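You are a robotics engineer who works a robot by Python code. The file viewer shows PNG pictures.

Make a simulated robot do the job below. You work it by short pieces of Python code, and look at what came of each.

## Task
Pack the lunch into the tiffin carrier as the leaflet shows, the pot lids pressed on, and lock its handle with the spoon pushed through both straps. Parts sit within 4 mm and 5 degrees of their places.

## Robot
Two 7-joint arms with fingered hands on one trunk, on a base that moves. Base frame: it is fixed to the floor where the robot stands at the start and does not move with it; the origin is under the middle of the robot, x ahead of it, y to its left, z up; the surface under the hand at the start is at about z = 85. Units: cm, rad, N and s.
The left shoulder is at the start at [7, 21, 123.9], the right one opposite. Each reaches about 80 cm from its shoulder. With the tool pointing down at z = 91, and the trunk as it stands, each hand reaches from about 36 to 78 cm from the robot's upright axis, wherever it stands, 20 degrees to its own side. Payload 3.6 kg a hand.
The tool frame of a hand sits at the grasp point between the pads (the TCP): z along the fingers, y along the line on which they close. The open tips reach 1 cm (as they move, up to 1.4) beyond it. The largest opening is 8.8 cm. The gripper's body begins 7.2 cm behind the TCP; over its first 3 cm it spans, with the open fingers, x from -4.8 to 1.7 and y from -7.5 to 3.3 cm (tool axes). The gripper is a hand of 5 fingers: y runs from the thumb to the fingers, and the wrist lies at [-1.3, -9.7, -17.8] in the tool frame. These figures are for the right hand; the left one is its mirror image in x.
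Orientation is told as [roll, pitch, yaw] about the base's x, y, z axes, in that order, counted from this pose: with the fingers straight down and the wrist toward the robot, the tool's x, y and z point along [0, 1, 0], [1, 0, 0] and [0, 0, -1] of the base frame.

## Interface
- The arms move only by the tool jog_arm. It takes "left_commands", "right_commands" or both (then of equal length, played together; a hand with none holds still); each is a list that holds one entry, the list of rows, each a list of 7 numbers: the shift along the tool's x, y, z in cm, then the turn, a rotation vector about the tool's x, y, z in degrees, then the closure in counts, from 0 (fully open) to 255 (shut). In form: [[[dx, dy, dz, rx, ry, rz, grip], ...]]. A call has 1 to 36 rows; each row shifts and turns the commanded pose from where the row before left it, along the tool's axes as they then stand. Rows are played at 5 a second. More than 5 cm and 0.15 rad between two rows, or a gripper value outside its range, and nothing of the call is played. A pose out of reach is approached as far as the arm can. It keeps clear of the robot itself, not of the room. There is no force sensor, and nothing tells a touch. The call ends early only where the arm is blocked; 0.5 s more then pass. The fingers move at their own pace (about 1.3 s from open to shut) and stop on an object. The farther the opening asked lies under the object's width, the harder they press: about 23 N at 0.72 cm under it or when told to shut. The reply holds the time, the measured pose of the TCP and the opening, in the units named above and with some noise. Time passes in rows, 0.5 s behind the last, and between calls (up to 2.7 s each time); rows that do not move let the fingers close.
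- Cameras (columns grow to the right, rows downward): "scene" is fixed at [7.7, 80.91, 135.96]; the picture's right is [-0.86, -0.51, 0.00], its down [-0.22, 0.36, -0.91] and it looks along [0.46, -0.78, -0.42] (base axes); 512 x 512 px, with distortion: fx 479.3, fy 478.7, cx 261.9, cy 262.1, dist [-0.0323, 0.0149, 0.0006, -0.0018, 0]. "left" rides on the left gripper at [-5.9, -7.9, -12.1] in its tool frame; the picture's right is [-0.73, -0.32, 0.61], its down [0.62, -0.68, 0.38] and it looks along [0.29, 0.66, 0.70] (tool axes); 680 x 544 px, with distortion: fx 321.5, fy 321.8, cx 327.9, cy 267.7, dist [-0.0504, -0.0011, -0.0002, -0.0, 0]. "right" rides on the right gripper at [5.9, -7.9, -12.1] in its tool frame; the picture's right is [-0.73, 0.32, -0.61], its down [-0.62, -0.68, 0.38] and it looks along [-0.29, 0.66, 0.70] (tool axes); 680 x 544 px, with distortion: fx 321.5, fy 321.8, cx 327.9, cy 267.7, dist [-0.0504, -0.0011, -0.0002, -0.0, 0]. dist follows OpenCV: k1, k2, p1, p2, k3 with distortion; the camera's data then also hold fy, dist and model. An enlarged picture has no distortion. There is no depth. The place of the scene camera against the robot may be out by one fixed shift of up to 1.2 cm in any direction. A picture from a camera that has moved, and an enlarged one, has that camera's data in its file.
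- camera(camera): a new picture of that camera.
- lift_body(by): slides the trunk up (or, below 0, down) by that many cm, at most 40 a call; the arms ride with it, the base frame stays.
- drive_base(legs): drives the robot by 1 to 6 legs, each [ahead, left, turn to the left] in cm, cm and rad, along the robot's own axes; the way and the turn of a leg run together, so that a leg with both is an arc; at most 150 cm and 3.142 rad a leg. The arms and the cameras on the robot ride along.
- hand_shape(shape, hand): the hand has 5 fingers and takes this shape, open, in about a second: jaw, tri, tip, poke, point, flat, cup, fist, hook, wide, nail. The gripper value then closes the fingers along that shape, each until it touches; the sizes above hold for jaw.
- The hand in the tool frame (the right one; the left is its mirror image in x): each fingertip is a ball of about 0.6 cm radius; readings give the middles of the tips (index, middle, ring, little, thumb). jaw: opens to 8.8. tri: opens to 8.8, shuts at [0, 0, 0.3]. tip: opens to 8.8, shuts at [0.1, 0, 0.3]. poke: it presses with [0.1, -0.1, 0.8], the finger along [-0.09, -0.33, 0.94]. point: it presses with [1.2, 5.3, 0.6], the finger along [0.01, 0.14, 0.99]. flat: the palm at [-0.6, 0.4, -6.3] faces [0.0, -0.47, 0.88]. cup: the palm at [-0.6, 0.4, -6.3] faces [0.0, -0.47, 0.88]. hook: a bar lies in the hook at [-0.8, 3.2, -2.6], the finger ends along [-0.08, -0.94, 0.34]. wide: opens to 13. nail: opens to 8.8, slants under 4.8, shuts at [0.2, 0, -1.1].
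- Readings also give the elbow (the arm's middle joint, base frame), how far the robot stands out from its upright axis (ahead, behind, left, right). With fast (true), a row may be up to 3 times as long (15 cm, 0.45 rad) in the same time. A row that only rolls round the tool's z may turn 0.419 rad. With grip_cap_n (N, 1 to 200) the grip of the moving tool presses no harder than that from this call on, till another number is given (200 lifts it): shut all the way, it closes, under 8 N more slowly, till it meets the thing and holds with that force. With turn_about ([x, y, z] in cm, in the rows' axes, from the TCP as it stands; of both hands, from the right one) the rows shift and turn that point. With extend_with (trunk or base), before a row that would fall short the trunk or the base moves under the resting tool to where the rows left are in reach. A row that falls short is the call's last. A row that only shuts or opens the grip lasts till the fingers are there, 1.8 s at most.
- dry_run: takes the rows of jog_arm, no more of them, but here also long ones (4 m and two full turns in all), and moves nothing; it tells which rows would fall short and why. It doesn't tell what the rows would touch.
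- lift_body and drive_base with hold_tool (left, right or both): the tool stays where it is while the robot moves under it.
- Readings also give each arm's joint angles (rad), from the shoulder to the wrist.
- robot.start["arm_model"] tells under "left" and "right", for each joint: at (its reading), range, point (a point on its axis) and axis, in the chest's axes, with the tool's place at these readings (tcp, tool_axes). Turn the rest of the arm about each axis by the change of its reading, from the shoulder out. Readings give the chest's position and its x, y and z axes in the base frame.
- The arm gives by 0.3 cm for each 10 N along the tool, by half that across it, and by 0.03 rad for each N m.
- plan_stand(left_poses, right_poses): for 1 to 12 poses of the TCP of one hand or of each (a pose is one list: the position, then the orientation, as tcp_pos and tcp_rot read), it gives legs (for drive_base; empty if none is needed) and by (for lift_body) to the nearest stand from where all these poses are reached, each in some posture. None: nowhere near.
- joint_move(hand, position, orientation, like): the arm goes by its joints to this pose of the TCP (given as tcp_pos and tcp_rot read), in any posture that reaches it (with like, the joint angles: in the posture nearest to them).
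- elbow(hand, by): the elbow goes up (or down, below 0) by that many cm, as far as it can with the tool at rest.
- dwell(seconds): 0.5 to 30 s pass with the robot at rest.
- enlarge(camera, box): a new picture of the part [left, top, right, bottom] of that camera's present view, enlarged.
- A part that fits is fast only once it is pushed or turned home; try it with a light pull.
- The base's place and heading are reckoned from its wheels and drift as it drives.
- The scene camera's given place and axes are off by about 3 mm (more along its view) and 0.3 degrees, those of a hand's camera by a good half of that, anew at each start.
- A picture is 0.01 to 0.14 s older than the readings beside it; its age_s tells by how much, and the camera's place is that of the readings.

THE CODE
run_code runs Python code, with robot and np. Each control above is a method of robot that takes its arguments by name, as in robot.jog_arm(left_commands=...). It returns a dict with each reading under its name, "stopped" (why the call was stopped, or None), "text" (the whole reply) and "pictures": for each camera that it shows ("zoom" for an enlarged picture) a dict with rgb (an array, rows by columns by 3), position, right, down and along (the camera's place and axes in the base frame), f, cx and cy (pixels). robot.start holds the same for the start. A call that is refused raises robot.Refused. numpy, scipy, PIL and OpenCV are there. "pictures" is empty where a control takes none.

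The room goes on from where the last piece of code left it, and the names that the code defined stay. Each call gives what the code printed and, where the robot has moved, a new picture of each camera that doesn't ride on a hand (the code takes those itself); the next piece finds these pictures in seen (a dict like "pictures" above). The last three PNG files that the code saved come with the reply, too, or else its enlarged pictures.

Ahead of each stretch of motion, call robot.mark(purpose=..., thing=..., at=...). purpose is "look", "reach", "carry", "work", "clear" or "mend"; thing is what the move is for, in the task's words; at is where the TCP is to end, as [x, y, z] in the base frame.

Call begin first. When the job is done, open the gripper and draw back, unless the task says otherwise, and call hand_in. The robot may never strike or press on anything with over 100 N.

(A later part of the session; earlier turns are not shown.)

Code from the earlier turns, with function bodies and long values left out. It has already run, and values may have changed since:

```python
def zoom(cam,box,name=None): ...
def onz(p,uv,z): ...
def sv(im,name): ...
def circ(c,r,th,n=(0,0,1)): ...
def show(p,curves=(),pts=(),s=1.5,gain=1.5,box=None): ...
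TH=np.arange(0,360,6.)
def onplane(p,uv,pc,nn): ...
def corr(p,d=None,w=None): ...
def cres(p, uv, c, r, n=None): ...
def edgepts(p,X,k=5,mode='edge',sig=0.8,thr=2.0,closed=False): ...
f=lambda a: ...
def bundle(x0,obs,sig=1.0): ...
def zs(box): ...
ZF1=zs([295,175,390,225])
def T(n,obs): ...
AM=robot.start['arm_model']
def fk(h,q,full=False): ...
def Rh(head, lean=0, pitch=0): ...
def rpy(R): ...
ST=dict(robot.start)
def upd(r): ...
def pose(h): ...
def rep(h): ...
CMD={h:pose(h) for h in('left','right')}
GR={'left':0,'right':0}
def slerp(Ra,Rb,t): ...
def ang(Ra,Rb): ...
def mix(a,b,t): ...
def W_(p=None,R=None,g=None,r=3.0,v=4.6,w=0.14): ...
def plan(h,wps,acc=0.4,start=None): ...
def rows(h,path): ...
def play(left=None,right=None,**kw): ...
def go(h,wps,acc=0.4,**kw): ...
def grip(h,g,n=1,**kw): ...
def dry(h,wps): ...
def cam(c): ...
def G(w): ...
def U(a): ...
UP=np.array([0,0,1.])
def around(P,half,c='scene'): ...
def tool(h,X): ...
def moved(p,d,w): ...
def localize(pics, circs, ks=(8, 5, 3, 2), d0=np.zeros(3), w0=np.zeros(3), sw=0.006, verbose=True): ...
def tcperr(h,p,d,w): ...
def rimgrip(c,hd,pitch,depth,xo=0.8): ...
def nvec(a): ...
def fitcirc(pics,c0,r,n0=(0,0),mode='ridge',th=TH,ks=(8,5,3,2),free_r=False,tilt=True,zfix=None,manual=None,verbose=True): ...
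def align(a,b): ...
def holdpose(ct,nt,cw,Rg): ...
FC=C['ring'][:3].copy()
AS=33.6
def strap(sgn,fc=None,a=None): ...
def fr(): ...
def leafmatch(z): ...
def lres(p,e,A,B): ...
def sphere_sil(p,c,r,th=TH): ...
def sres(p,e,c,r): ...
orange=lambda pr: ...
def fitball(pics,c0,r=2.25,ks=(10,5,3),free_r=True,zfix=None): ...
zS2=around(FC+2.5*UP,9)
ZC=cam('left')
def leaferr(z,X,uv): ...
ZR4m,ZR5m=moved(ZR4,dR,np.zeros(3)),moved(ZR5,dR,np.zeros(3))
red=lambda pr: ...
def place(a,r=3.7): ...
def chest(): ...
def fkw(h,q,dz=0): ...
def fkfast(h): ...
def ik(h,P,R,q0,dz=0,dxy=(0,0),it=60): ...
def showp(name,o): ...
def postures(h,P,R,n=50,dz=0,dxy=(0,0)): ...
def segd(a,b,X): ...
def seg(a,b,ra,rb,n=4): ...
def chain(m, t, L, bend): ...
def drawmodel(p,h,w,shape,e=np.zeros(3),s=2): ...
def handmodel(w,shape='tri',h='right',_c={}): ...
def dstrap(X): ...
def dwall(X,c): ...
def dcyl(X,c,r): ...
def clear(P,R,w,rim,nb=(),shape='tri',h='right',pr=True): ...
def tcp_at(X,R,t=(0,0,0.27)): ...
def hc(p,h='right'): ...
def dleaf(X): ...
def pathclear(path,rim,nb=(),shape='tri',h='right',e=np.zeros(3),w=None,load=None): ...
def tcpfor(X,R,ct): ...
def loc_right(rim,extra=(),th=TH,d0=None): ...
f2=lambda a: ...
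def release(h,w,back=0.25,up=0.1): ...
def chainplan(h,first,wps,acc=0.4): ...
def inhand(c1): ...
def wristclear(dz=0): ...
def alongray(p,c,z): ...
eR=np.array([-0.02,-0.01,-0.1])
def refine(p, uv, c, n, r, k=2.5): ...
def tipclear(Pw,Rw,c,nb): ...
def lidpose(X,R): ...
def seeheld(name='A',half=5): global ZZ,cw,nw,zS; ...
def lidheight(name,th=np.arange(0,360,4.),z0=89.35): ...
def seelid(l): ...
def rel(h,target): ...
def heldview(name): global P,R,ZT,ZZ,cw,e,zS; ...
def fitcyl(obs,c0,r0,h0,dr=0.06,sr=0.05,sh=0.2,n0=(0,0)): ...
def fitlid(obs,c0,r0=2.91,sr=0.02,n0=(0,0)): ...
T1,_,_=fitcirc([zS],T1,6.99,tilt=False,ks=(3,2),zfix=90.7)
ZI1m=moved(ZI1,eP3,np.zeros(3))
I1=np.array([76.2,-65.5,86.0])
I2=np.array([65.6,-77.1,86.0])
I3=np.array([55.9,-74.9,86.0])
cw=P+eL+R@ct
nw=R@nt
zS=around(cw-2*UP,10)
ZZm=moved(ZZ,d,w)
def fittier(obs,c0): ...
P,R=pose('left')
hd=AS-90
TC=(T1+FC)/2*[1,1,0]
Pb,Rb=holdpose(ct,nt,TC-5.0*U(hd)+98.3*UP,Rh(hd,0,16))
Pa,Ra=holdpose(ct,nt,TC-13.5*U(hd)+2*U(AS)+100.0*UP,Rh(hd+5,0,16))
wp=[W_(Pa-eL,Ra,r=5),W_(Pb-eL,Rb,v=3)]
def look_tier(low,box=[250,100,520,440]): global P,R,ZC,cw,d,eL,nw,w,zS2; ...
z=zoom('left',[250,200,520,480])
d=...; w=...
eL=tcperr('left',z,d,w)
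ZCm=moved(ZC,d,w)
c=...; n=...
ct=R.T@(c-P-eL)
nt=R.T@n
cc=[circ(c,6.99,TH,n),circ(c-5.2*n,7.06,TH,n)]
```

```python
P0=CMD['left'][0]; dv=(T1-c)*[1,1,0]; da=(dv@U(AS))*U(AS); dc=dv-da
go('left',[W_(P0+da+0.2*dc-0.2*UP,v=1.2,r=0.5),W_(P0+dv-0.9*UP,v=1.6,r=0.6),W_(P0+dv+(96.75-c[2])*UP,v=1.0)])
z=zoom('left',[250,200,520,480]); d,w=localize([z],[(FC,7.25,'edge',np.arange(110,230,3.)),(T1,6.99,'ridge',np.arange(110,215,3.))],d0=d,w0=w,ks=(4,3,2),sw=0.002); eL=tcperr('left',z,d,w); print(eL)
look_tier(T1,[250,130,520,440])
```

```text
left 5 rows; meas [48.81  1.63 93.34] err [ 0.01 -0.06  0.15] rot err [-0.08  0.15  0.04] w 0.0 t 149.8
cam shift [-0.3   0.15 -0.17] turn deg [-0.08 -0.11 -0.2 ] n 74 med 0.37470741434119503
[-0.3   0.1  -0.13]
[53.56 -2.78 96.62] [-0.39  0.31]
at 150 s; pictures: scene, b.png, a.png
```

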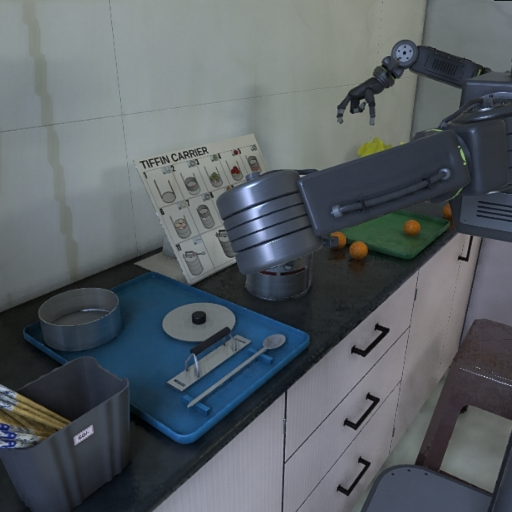

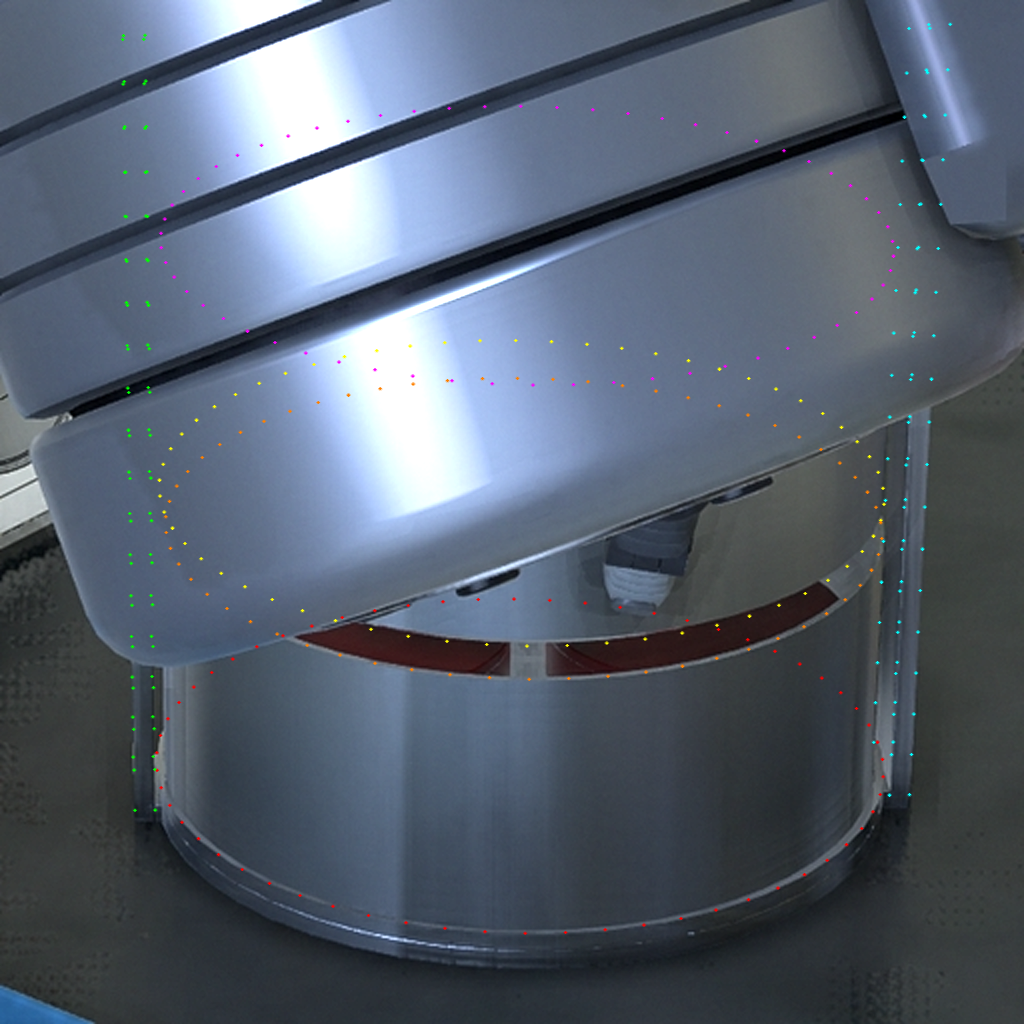

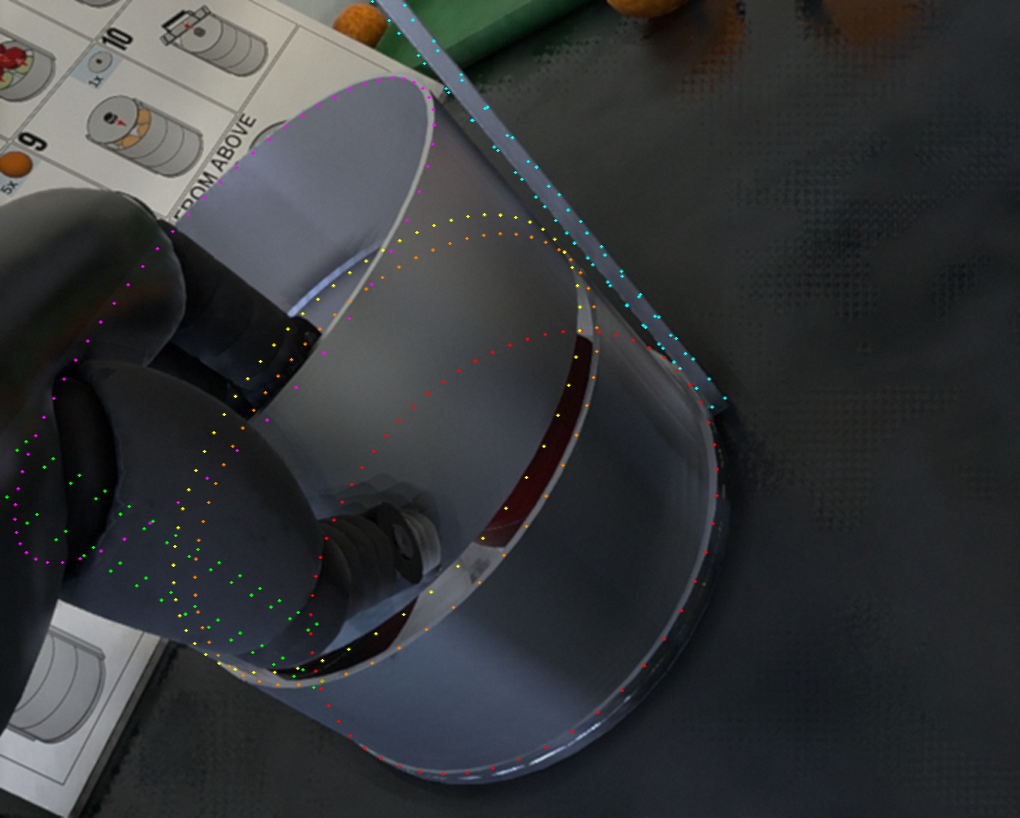

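```python
P0=CMD['left'][0]
go('left',[W_(P0+[-0.12,0.05,-0.3],v=0.4,r=0.1),W_(P0+[-0.12,0.05,-0.9],v=0.4)])
look_tier(T1,[250,130,520,440])
```

```text
left 3 rows; meas [48.69  1.59 92.58] err [ 0.01 -0.15  0.29] rot err [-0.18  0.09  0.04] w 0.0 t 150.7
[53.43 -2.81 95.87] [-0.45  0.4 ]
at 151 s; pictures: scene, b.png, a.png
```

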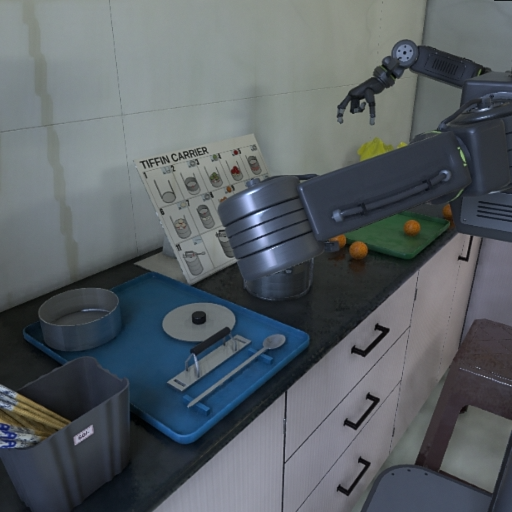

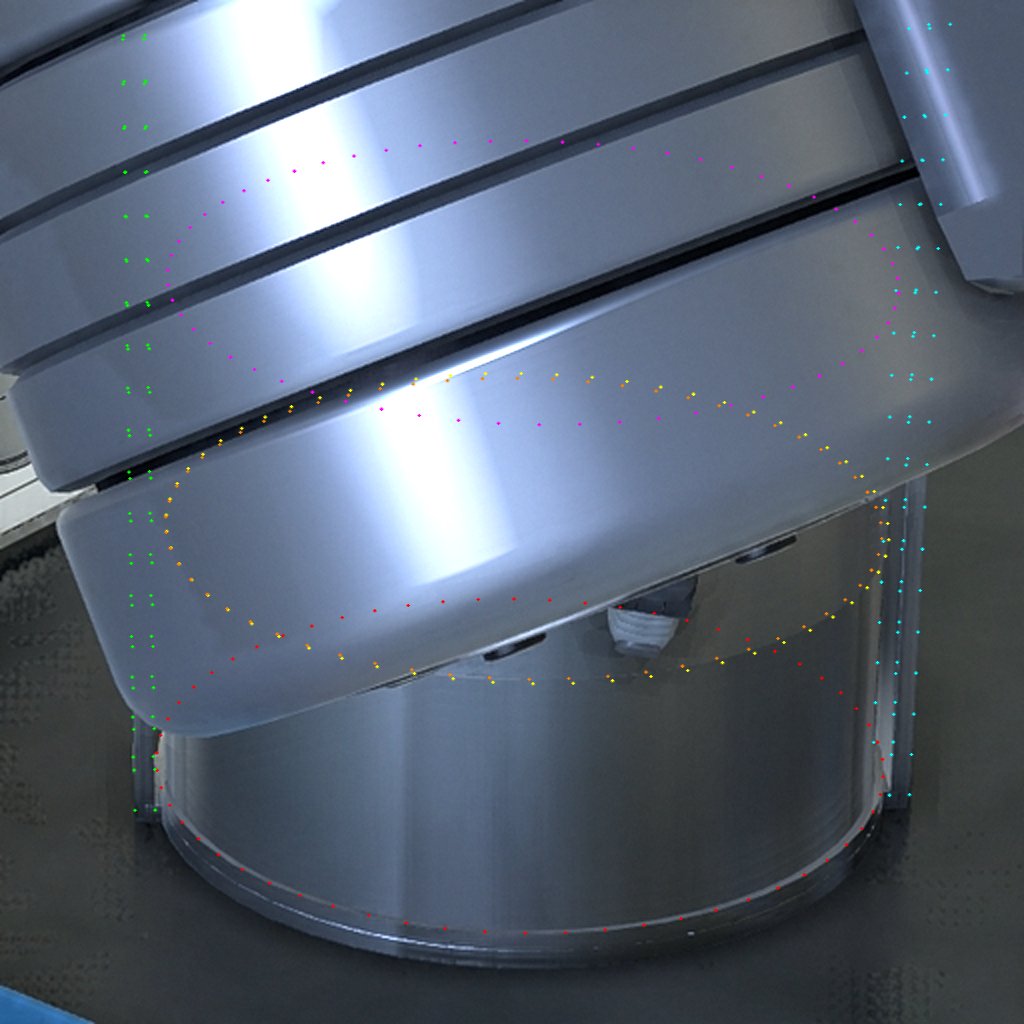

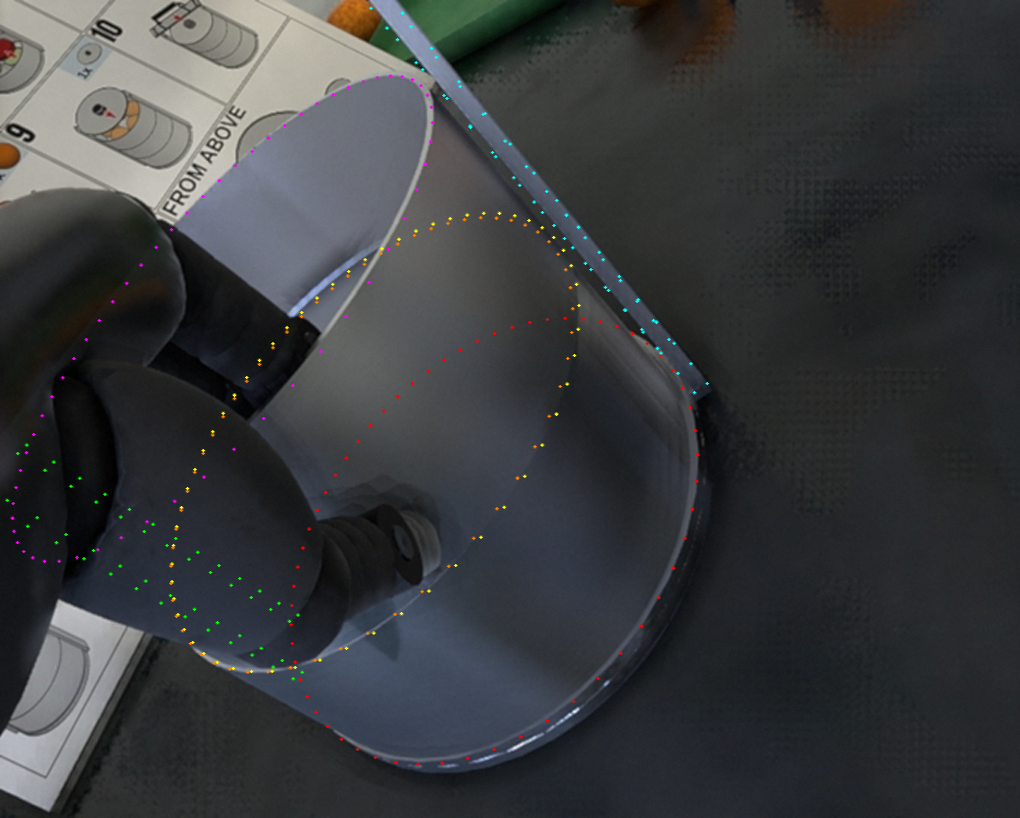

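```python
robot.mark(purpose='clear',thing='second tier',at=[60,29,117])
P0,R0_=CMD['left']
first=[(P0+0.15*UP,R0_,G(2.0))]*3
wp=[W_(P0+6.5*UP-0.3*U(hd),v=2.2,r=2),W_([47,13,108],Rh(-40,0,17),r=6),W_([60,29,117],Rh(-10,0,18))]
play(left=chainplan('left',first,wp)); rep('left')
zS2=around(T1+2*UP,10); T2,n2_,_=fitcirc([zS2],T1+5.22*UP,6.99,ks=(5,3,2),zfix=95.92)
cc=fr()+[circ(T1,7.06,TH),circ(T2,6.99,TH)]
sv(show(zS2,cc,s=2),'b.png')
```

```text
left 16 rows; meas [ 59.96  28.93 116.97] err [-0.04 -0.07 -0.03] rot err [-0.13  0.21 -0.25] w 1.96 t 154.3
left pos [ 59.96  28.93 116.97] rpy [ -0.17 -17.82 -10.2 ] w 1.96 q [ 1.92  1.46 -1.71  2.    1.29 -0.86  0.5 ] elb [ 19.63  45.3  125.49] t 154.3
circle [53.6  -2.81 95.92] tilt deg [-0.04  0.03] r 6.990 n [55] med 0.28
at 154 s; pictures: scene, b.png
```

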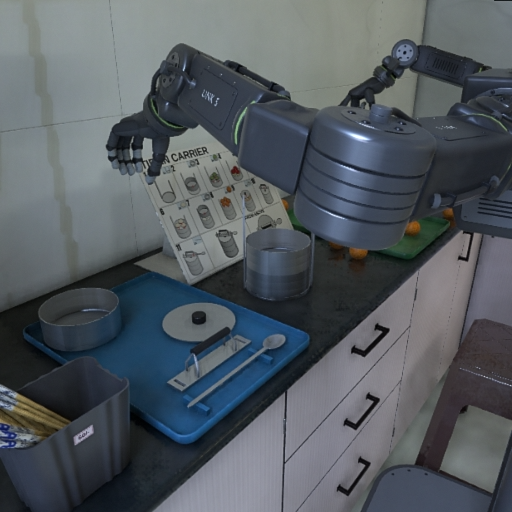

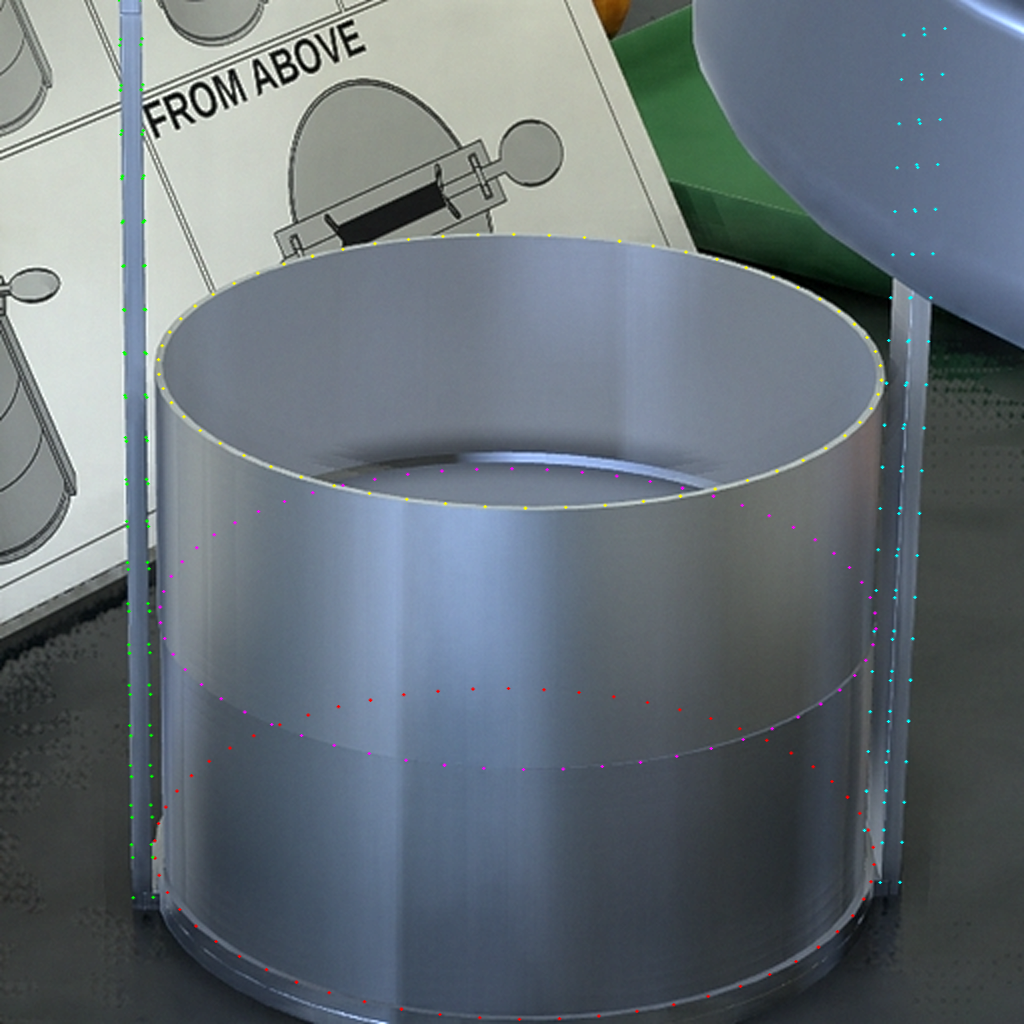

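```python
def wristdist(P,R,dz):
    c,A=chest(); sh=c+A@np.array(AM['right']['point'][1])+dz*UP; return np.linalg.norm(P+R@[-1.3,-9.7,-17.8]-sh)
print(ST['chest position'])
for name,I,heads,leans in (('I1',I1,range(-95,-55,5),(-25,-30,-35,-40)),('I2',I2,range(-25,25,5),(25,30,35,40)),('I2n',I2,range(-110,-60,5),(-20,-25,-30)),('ball d',np.array([77,-47.4,87.2]),range(-70,0,5),(0,-15,-25))):
    for l in leans:
        print(name,l,[(dz,)+min((round(wristdist(tcp_at(I+[0,0.2,0.15],Rh(h,l)),Rh(h,l),dz),1),h) for h in heads) for dz in (0,-12,-17,-22)])
def simpath(h,path,q0=None,dz=0,pr=2):
    q=np.array(ST[h+'_joint angles'] if q0 is None else q0); out=[]
    for i,(P,R,g) in enumerate(path):
        q,e,pts=ik(h,P,R,q,dz); out.append(q)
        if i%pr==0 or i==len(path)-1: print(P,'err %.2f'%e,'q',q,'elbow',pts[3])
    return q
```

```text
[6.72, -5.81, 123.85]
I1 -25 [(0, np.float64(64.5), -80), (-12, np.float64(61.4), -75), (-17, np.float64(60.8), -75), (-22, np.float64(60.6), -75)]
I1 -30 [(0, np.float64(63.9), -80), (-12, np.float64(60.6), -80), (-17, np.float64(60.0), -80), (-22, np.float64(59.7), -80)]
I1 -35 [(0, np.float64(63.3), -80), (-12, np.float64(59.9), -85), (-17, np.float64(59.1), -85), (-22, np.float64(58.8), -85)]
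I1 -40 [(0, np.float64(62.9), -85), (-12, np.float64(59.2), -85), (-17, np.float64(58.3), -85), (-22, np.float64(57.9), -85)]
I2 25 [(0, np.float64(64.3), -15), (-12, np.float64(61.4), -10), (-17, np.float64(60.9), -10), (-22, np.float64(60.8), -10)]
I2 30 [(0, np.float64(63.7), -10), (-12, np.float64(60.7), -10), (-17, np.float64(60.1), -5), (-22, np.float64(59.9), -5)]
I2 35 [(0, np.float64(63.1), -5), (-12, np.float64(59.9), -5), (-17, np.float64(59.2), 0), (-22, np.float64(59.0), 0)]
I2 40 [(0, np.float64(62.5), 0), (-12, np.float64(59.1), 5), (-17, np.float64(58.4), 0), (-22, np.float64(58.1), 0)]
I2n -20 [(0, np.float64(63.9), -85), (-12, np.float64(61.0), -85), (-17, np.float64(60.4), -85), (-22, np.float64(60.3), -85)]
I2n -25 [(0, np.float64(63.3), -90), (-12, np.float64(60.2), -90), (-17, np.float64(59.6), -90), (-22, np.float64(59.3), -85)]
I2n -30 [(0, np.float64(62.7), -95), (-12, np.float64(59.4), -95), (-17, np.float64(58.7), -95), (-22, np.float64(58.4), -90)]
ball d 0 [(0, np.float64(59.9), -25), (-12, np.float64(57.4), -30), (-17, np.float64(57.0), -25), (-22, np.float64(57.1), -25)]
ball d -15 [(0, np.float64(58.7), -50), (-12, np.float64(55.9), -50), (-17, np.float64(55.5), -55), (-22, np.float64(55.5), -50)]
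ball d -25 [(0, np.float64(57.6), -65), (-12, np.float64(54.4), -60), (-17, np.float64(53.8), -60), (-22, np.float64(53.7), -60)]
at 154 s; pictures: none, as the robot has not moved
```

```python
z=around(tool('right',[-1,0,-3]),6); sv(drawmodel(z,'right',7.3,'tri',np.array([-0.1,-0.2,-0.2])),'a.png'); zH=z
sv(show(z,[tool('right',ST['right_fingertips'])+[-0.1,-0.2,-0.2]],s=2,gain=2),'b.png')
# rim height: far edge seen from two hand views
for zz in (86.2,86.5,86.8):
    a=onz(ZI1m,f([(0,445),(300,560),(560,662)]),zz); b=onz(ZR4m,f([(570,15),(700,138),(860,300)]),zz); t=(a[2]-a[0])/np.linalg.norm(a[2]-a[0]); print(zz,np.cross(t,b-a[0])[:,2], onz(ZF1,[[100,253],[150,232]],zz)[:,:2])
```

```text
86.2 [0.47 0.85 0.75] [[ 72.41 -61.95]
 [ 71.57 -67.79]]
86.5 [0.38 0.76 0.66] [[ 72.01 -61.07]
 [ 71.18 -66.87]]
86.8 [0.29 0.67 0.57] [[ 71.61 -60.19]
 [ 70.78 -65.96]]
at 154 s; pictures: a.png, b.png
```

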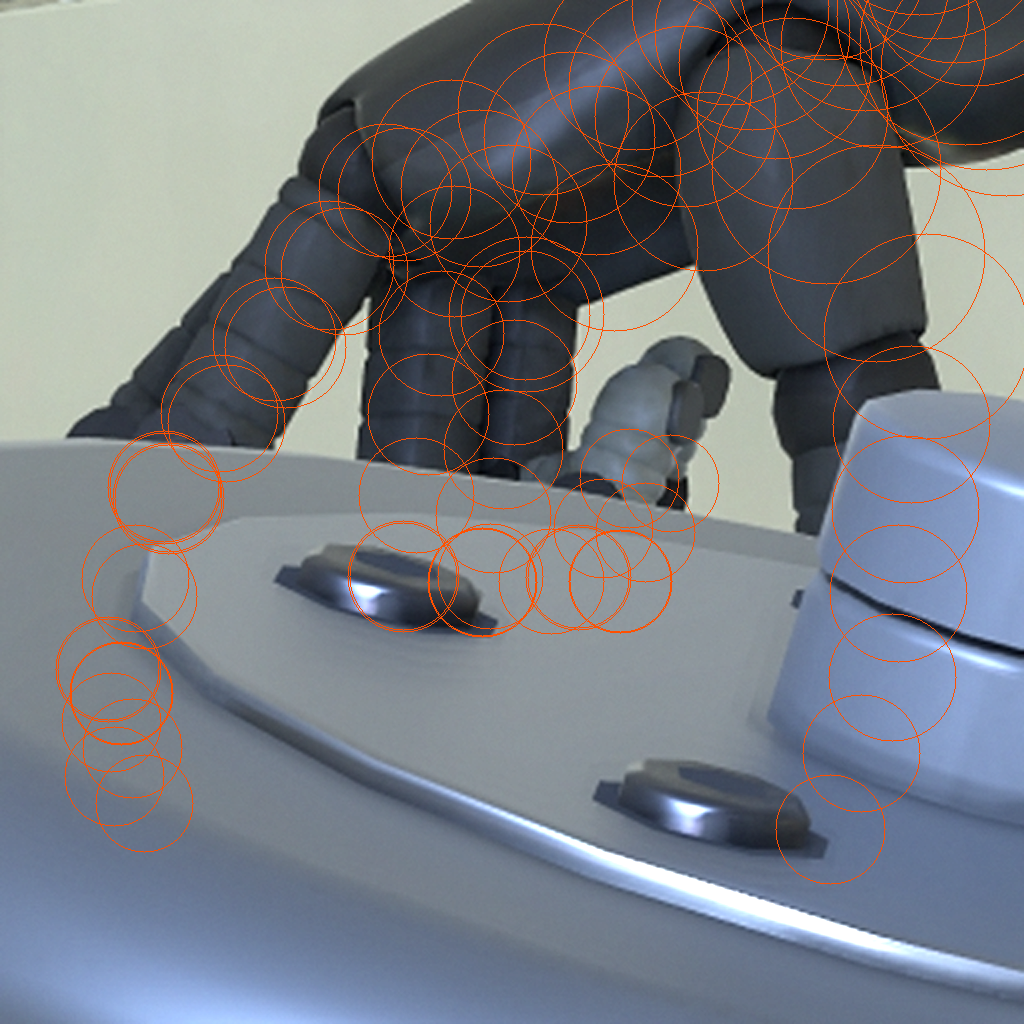

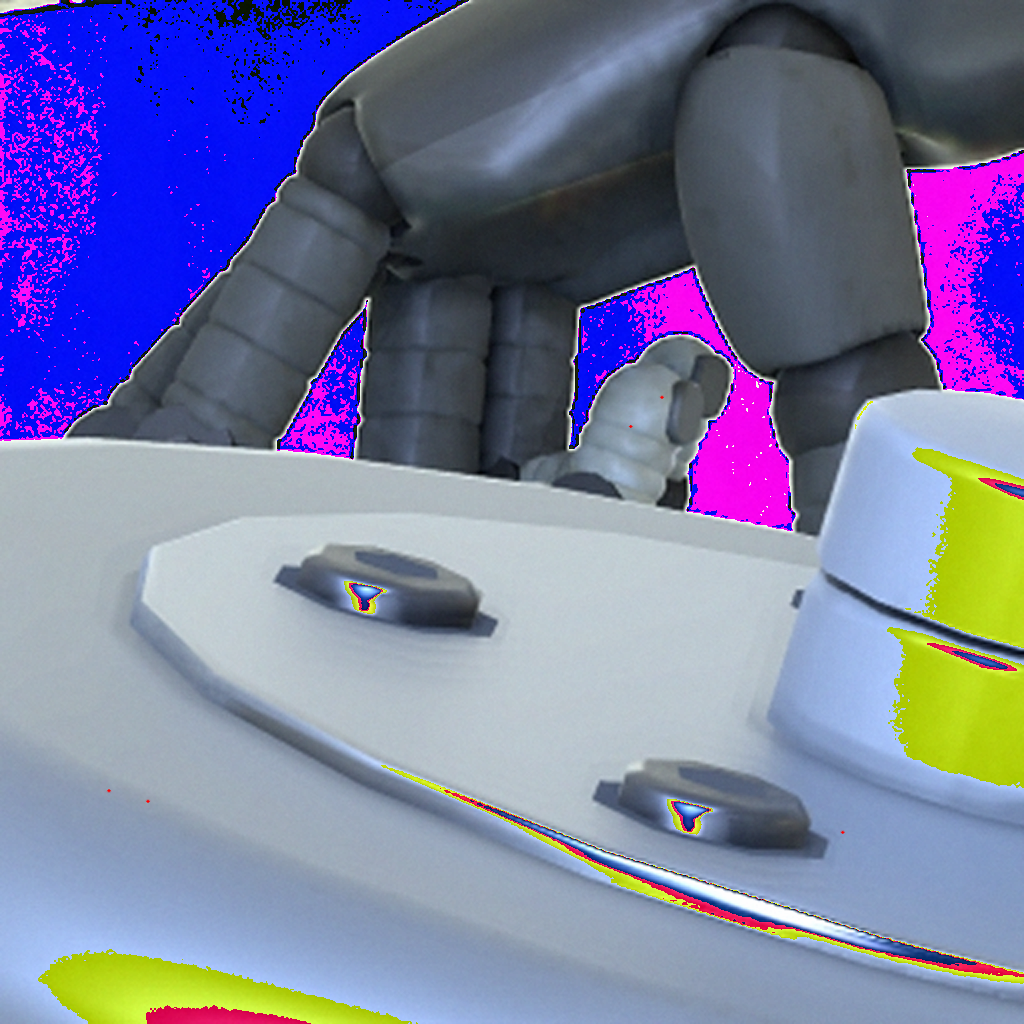

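```python
robot.mark(purpose='reach',thing='first idli (trunk down for reach)',at=list(I1+0.3*UP))
r=upd(robot.lift_body(by=-20))
for h in('left','right'): CMD[h]=(CMD[h][0]-20*UP,CMD[h][1]); rep(h); print(pose(h)[0]-CMD[h][0])
print(ST['chest position'],ST['stands out'])
Rp=Rh(-78,-31,3); Pg=tcp_at(I1+[0,0.2,0.1],Rp)
wp=[W_([68,-58,95],Rh(-55,-28,2),G(7.4),r=6),W_(Pg+4.5*UP,Rp),W_(Pg)]
dry('right',wp); q=simpath('right',plan('right',wp))
```

```text
left pos [60.04 28.89 97.08] rpy [ -0.06 -17.88 -10.2 ] w 1.96 q [ 1.97  1.45 -1.76  2.    1.29 -0.86  0.5 ] elb [ 19.49  45.37 105.68] t 157.4
[ 0.04 -0.11  0.08]
right pos [ 54.04 -45.93  95.95] rpy [18.22  0.29  4.98] w 7.32 q [ 1.57  1.55 -1.28  1.79  1.8  -1.16  0.25] elb [ 17.11 -57.46 104.57] t 157.4
[ 0.04  0.07 -0.05]
[6.66, -5.88, 103.88] [57.6, 26.7, 57.6, 57.3]
14 x 1 every row is in reach
right fingertips at the last pose, as now bent (base frame): [[77.6, -69.4, 86.5], [76.4, -69.6, 85.8], [71.7, -65.4, 89.2], [70.7, -65.5, 89.1], [75.3, -61.0, 85.9]]
[ 54.45 -46.38  95.97] err 0.00 q [ 1.56  1.54 -1.29  1.77  1.78 -1.14  0.27] elbow [ 17.05 -57.25 104.74]
[ 57.31 -48.84  95.76] err 0.00 q [ 1.55  1.52 -1.3   1.71  1.65 -1.07  0.47] elbow [ 17.92 -57.14 104.66]
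[ 60.89 -51.9   95.51] err 0.00 q [ 1.54  1.46 -1.32  1.63  1.46 -1.03  0.76] elbow [ 19.69 -56.82 104.54]
[ 64.46 -54.97  95.25] err 0.00 q [ 1.54  1.37 -1.34  1.52  1.26 -1.03  1.05] elbow [ 22.28 -56.17 104.42]
[ 68.34 -58.34  94.57] err 0.00 q [ 1.54  1.24 -1.36  1.34  1.08 -1.05  1.31] elbow [ 25.97 -54.8  104.25]
[ 73.41 -62.91  92.2 ] err 0.00 q [ 1.53  1.02 -1.38  0.95  0.93 -1.01  1.48] elbow [ 31.99 -51.23 103.7 ]
[ 76.06 -65.32  87.41] err 0.00 q [ 1.47  0.8  -1.39  0.55  0.9  -0.87  1.51] elbow [ 36.7  -46.74 102.09]
[ 76.06 -65.32  86.33] err 0.00 q [ 1.45  0.8  -1.39  0.54  0.9  -0.85  1.52] elbow [ 36.76 -46.61 101.61]
at 157 s; pictures: scene
```

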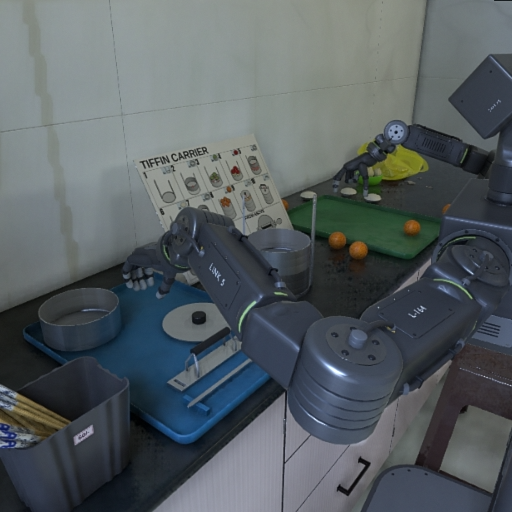

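```python
_show=show
def show(p,curves=(),pts=(),s=1.5,gain=1.5,box=None): return _show(p,curves,pts,s,float(gain),box)
go('right',wp[:2]); rep('right')
ZZ=hc(around(I1,7,'right')); zS=around(I1+3*UP,8)
cc=[circ(I1,2.88,TH),tool('right',ST['right_fingertips'])]
sv(show(ZZ,cc),'a.png'); sv(show(zS,cc,s=2),'b.png')
```

```text
right 13 rows; meas [ 75.93 -65.13  90.62] err [-0.13  0.19 -0.21] rot err [0.24 0.26 0.13] w 7.32 t 160.5
right pos [ 75.93 -65.13  90.62] rpy [ 30.83  -2.29 -79.41] w 7.32 q [ 1.51  0.85 -1.34  0.64  0.86 -0.96  1.5 ] elb [ 35.87 -48.12 103.36] t 160.5
at 161 s; pictures: scene, a.png, b.png
```

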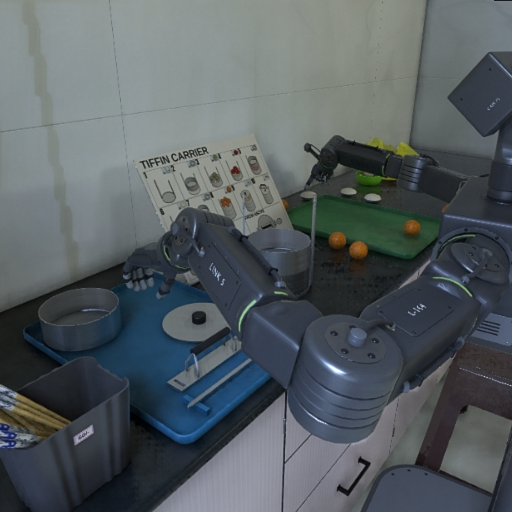

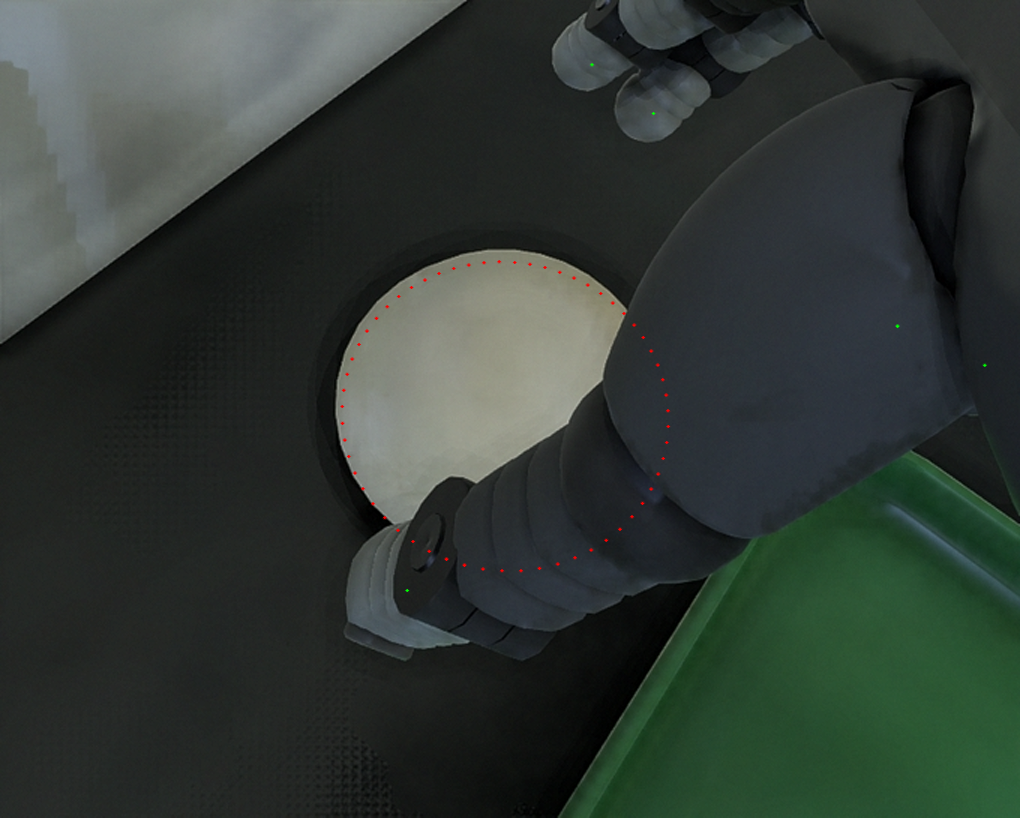

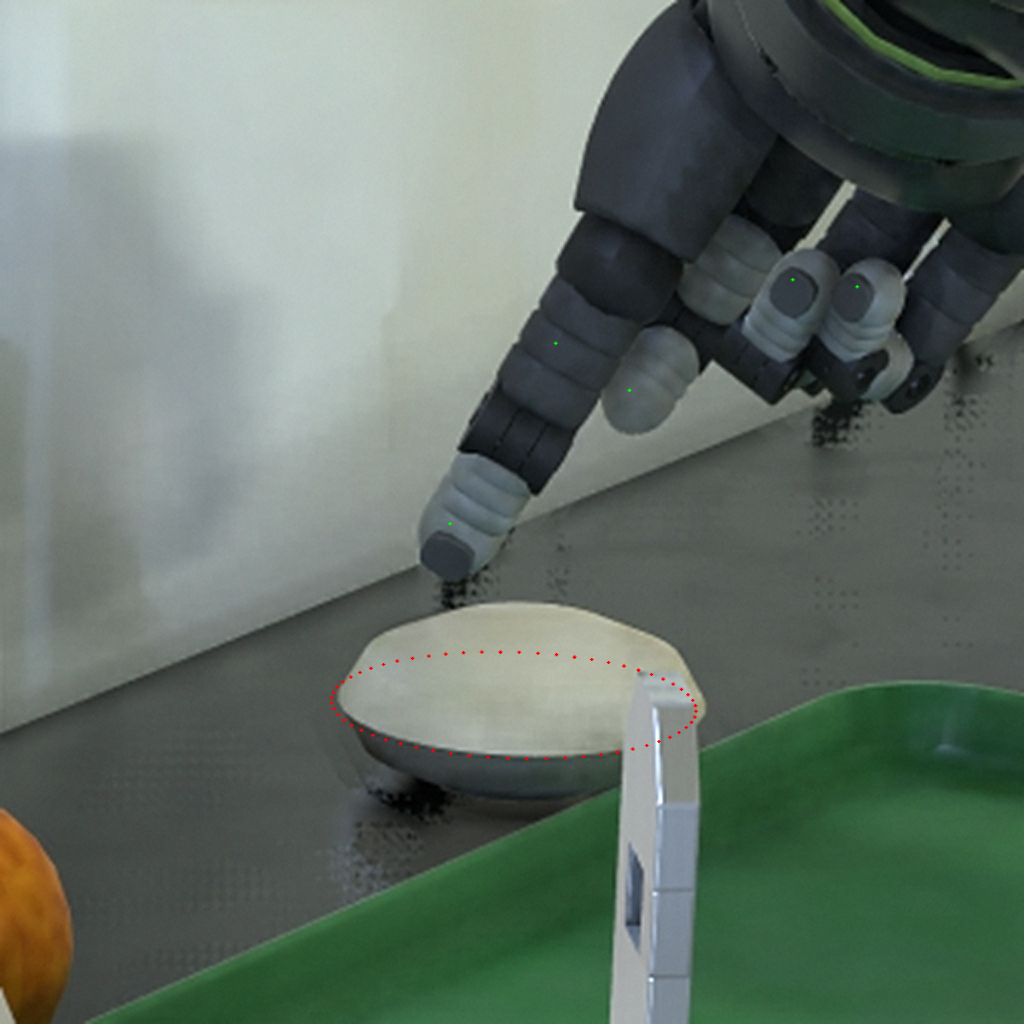

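```python
import inspect
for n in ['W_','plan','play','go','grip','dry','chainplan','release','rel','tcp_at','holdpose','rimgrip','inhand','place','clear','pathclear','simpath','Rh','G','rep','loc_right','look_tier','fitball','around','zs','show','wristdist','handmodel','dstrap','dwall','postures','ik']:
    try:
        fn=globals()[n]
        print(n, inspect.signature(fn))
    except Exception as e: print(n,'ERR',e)
rep('right'); rep('left')
print(CMD, GR)
print(I1,I2,I3 if 'I3' in globals() else None)
print(Pg, T2, eR, eL)
```

```text
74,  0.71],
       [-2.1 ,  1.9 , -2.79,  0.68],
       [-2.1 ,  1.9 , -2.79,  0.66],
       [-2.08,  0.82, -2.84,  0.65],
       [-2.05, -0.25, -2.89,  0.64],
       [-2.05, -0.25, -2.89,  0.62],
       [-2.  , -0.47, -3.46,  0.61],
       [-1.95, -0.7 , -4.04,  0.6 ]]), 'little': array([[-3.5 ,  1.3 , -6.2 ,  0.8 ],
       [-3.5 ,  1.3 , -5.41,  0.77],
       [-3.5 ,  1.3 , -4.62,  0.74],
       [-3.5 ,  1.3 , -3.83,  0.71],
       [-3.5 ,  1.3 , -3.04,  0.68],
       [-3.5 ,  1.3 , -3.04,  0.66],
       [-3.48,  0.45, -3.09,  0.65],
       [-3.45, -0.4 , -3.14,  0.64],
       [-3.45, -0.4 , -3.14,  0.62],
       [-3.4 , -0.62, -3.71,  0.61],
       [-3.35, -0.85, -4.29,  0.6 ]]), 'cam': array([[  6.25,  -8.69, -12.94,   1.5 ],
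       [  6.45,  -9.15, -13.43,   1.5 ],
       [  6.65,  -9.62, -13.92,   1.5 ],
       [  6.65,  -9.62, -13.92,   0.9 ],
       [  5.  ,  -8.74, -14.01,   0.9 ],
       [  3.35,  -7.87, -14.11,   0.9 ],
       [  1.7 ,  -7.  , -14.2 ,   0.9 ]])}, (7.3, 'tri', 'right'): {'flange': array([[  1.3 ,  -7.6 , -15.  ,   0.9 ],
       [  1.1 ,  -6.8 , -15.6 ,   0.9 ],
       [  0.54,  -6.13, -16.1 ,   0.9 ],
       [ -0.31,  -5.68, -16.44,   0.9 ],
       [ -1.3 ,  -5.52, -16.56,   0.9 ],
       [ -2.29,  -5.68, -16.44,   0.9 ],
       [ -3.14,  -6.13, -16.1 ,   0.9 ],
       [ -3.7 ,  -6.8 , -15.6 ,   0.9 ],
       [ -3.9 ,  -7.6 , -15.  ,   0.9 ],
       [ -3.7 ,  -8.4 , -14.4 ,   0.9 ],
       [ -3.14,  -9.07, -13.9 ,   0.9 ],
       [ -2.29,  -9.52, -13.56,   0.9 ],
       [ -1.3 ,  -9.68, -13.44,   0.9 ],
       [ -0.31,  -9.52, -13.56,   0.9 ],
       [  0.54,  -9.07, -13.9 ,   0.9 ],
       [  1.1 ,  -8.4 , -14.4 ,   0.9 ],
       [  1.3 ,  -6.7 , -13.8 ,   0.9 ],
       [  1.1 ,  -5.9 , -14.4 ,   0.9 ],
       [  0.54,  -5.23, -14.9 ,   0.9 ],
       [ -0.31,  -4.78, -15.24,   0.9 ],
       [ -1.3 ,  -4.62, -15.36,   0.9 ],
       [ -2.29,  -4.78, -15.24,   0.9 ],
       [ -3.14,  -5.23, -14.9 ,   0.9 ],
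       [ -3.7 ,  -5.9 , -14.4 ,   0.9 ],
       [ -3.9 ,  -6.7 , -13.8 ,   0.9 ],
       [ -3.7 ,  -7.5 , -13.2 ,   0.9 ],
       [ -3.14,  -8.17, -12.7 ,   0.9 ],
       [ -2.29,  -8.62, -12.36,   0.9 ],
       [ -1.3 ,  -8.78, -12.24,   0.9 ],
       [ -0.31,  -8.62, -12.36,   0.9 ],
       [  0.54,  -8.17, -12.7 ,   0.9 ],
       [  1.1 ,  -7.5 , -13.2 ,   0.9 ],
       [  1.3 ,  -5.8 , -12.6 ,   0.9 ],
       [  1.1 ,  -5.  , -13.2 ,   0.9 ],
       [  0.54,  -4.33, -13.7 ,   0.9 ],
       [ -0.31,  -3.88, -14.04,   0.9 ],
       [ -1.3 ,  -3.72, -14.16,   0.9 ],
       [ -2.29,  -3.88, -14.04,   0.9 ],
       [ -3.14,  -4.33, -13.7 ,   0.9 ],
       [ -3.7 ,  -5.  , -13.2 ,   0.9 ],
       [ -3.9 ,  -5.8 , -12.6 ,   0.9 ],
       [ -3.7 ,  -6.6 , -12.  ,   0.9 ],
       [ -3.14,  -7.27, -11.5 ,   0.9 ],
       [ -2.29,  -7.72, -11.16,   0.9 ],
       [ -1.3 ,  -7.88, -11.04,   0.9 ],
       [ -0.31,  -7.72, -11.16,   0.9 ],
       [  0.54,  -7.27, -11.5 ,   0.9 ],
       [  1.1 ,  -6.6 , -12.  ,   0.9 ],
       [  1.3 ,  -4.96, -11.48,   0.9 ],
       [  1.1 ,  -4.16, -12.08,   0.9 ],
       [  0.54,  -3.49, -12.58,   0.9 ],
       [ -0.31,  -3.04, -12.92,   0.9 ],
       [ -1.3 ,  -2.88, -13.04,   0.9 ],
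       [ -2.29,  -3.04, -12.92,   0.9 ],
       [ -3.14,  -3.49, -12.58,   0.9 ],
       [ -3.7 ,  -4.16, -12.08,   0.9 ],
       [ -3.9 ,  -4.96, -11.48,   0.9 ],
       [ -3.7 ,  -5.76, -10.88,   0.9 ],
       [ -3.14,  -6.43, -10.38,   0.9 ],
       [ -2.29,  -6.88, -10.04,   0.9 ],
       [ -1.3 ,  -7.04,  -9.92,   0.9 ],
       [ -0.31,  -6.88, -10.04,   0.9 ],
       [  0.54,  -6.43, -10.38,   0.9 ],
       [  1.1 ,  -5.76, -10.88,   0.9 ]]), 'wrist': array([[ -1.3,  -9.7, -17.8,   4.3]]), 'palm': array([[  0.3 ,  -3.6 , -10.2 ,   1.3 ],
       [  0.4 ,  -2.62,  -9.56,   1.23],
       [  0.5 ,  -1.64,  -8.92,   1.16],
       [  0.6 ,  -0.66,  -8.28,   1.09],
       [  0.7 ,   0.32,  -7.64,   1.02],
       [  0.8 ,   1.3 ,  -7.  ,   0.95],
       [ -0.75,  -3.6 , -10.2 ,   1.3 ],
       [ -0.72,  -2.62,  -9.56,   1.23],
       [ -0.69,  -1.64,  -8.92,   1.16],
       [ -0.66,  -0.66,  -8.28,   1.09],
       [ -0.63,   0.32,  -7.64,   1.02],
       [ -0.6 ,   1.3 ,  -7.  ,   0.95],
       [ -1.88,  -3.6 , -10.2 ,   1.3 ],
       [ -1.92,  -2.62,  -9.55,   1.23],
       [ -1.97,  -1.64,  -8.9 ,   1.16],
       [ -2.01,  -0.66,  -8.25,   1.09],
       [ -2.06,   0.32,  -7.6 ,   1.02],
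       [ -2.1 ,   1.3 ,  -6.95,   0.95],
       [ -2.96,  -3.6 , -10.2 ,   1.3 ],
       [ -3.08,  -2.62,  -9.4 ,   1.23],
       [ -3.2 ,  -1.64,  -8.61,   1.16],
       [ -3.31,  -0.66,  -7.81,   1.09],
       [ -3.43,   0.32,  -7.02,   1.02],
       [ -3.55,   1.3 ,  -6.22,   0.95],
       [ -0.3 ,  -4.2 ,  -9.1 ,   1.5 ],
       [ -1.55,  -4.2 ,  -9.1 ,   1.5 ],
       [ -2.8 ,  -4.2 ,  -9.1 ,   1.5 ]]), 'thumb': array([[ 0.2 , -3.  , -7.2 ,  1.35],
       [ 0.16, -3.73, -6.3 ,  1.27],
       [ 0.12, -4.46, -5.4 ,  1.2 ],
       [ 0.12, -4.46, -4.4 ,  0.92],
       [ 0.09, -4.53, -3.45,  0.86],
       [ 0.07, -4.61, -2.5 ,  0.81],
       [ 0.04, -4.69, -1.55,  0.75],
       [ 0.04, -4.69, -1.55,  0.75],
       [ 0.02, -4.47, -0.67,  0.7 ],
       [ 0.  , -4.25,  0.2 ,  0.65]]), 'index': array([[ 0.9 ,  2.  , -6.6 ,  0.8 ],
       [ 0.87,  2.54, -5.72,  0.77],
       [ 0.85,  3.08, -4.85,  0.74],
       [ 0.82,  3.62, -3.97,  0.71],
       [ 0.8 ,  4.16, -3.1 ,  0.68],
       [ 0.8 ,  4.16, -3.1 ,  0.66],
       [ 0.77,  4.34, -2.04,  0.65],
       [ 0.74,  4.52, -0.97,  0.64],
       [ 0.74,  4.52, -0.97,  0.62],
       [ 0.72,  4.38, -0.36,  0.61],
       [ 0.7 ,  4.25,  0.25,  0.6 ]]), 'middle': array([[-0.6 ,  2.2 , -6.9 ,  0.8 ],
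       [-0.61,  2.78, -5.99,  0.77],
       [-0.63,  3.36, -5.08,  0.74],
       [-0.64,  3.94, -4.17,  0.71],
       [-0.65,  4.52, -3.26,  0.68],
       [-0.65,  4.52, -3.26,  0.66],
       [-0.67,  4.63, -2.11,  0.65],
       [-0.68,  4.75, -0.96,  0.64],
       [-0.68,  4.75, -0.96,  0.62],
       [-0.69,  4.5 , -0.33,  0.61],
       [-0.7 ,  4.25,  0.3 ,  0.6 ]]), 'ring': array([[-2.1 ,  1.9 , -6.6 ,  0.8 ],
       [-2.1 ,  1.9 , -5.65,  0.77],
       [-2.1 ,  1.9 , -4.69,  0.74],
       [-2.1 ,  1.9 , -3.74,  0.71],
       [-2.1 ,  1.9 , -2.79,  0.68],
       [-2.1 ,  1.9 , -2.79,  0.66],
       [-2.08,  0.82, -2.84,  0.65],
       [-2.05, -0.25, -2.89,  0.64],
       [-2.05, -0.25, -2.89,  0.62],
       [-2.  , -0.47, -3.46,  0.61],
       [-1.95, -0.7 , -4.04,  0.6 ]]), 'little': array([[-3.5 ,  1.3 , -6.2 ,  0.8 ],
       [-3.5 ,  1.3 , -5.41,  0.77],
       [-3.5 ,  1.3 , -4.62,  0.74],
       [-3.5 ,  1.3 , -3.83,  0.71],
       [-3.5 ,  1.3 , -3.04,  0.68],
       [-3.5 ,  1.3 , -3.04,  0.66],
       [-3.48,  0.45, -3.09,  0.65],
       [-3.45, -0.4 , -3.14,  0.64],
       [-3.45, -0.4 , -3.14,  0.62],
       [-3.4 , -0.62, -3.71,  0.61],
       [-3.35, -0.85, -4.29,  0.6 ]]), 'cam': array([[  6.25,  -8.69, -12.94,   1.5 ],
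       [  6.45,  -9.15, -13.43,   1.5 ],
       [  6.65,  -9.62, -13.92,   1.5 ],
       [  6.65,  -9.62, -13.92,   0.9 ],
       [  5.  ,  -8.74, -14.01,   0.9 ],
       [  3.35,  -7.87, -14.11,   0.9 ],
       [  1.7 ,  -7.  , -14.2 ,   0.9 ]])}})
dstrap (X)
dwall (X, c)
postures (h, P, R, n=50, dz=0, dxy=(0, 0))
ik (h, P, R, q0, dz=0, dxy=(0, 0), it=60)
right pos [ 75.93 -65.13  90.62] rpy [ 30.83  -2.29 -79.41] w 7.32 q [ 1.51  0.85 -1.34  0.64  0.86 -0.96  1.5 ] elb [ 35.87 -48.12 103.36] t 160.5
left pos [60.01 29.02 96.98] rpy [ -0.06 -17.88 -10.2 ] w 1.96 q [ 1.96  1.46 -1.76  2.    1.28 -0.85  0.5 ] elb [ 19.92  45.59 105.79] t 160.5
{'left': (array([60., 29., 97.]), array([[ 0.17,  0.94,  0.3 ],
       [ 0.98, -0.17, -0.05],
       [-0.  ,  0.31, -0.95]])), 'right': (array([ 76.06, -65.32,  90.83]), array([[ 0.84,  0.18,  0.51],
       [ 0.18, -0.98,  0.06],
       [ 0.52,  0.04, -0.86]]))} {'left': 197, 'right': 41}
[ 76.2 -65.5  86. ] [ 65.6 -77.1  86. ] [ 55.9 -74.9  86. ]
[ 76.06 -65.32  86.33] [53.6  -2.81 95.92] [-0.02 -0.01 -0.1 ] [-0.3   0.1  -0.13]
at 161 s; pictures: none, as the robot has not moved
```

```python
robot.mark(purpose='reach',thing='first idli',at=[76.1,-65.4,86.2])
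Rp=CMD['right'][1].copy()
tg=np.array([76.08,-65.42,86.2])
r=go('right',[W_(rel('right',tg),v=1.3)])
print(r.get('stopped'))
r=grip('right',G(3.5),grip_cap_n=11)
rep('right'); print(ST['right_fingertips'] if 'right_fingertips' in ST else [k for k in ST.keys()])
p=cam('right'); sv(show(hc(p),[],s=1.5),'a.png')
```

```text
right 4 rows; meas [ 75.96 -65.5   86.32] err [-0.25  0.11 -0.09] rot err [0.11 0.29 0.24] w 7.32 t 161.8
None
right 1 rows; meas [ 75.95 -65.51  86.34] err [-0.26  0.1  -0.07] rot err [0.05 0.34 0.12] w 4.45 t 163.2
right pos [ 75.95 -65.51  86.34] rpy [ 30.71  -2.46 -79.41] w 4.45 q [ 1.42  0.82 -1.33  0.58  0.85 -0.87  1.52] elb [ 36.12 -47.19 101.35] t 163.2
[[0.73, 2.94, 0.3], [-0.68, 2.75, 0.3], [-2.15, -0.61, -5.2], [-3.02, -0.55, -5.56], [-0.03, -2.77, 0.26]]
at 163 s; pictures: scene, a.png
```

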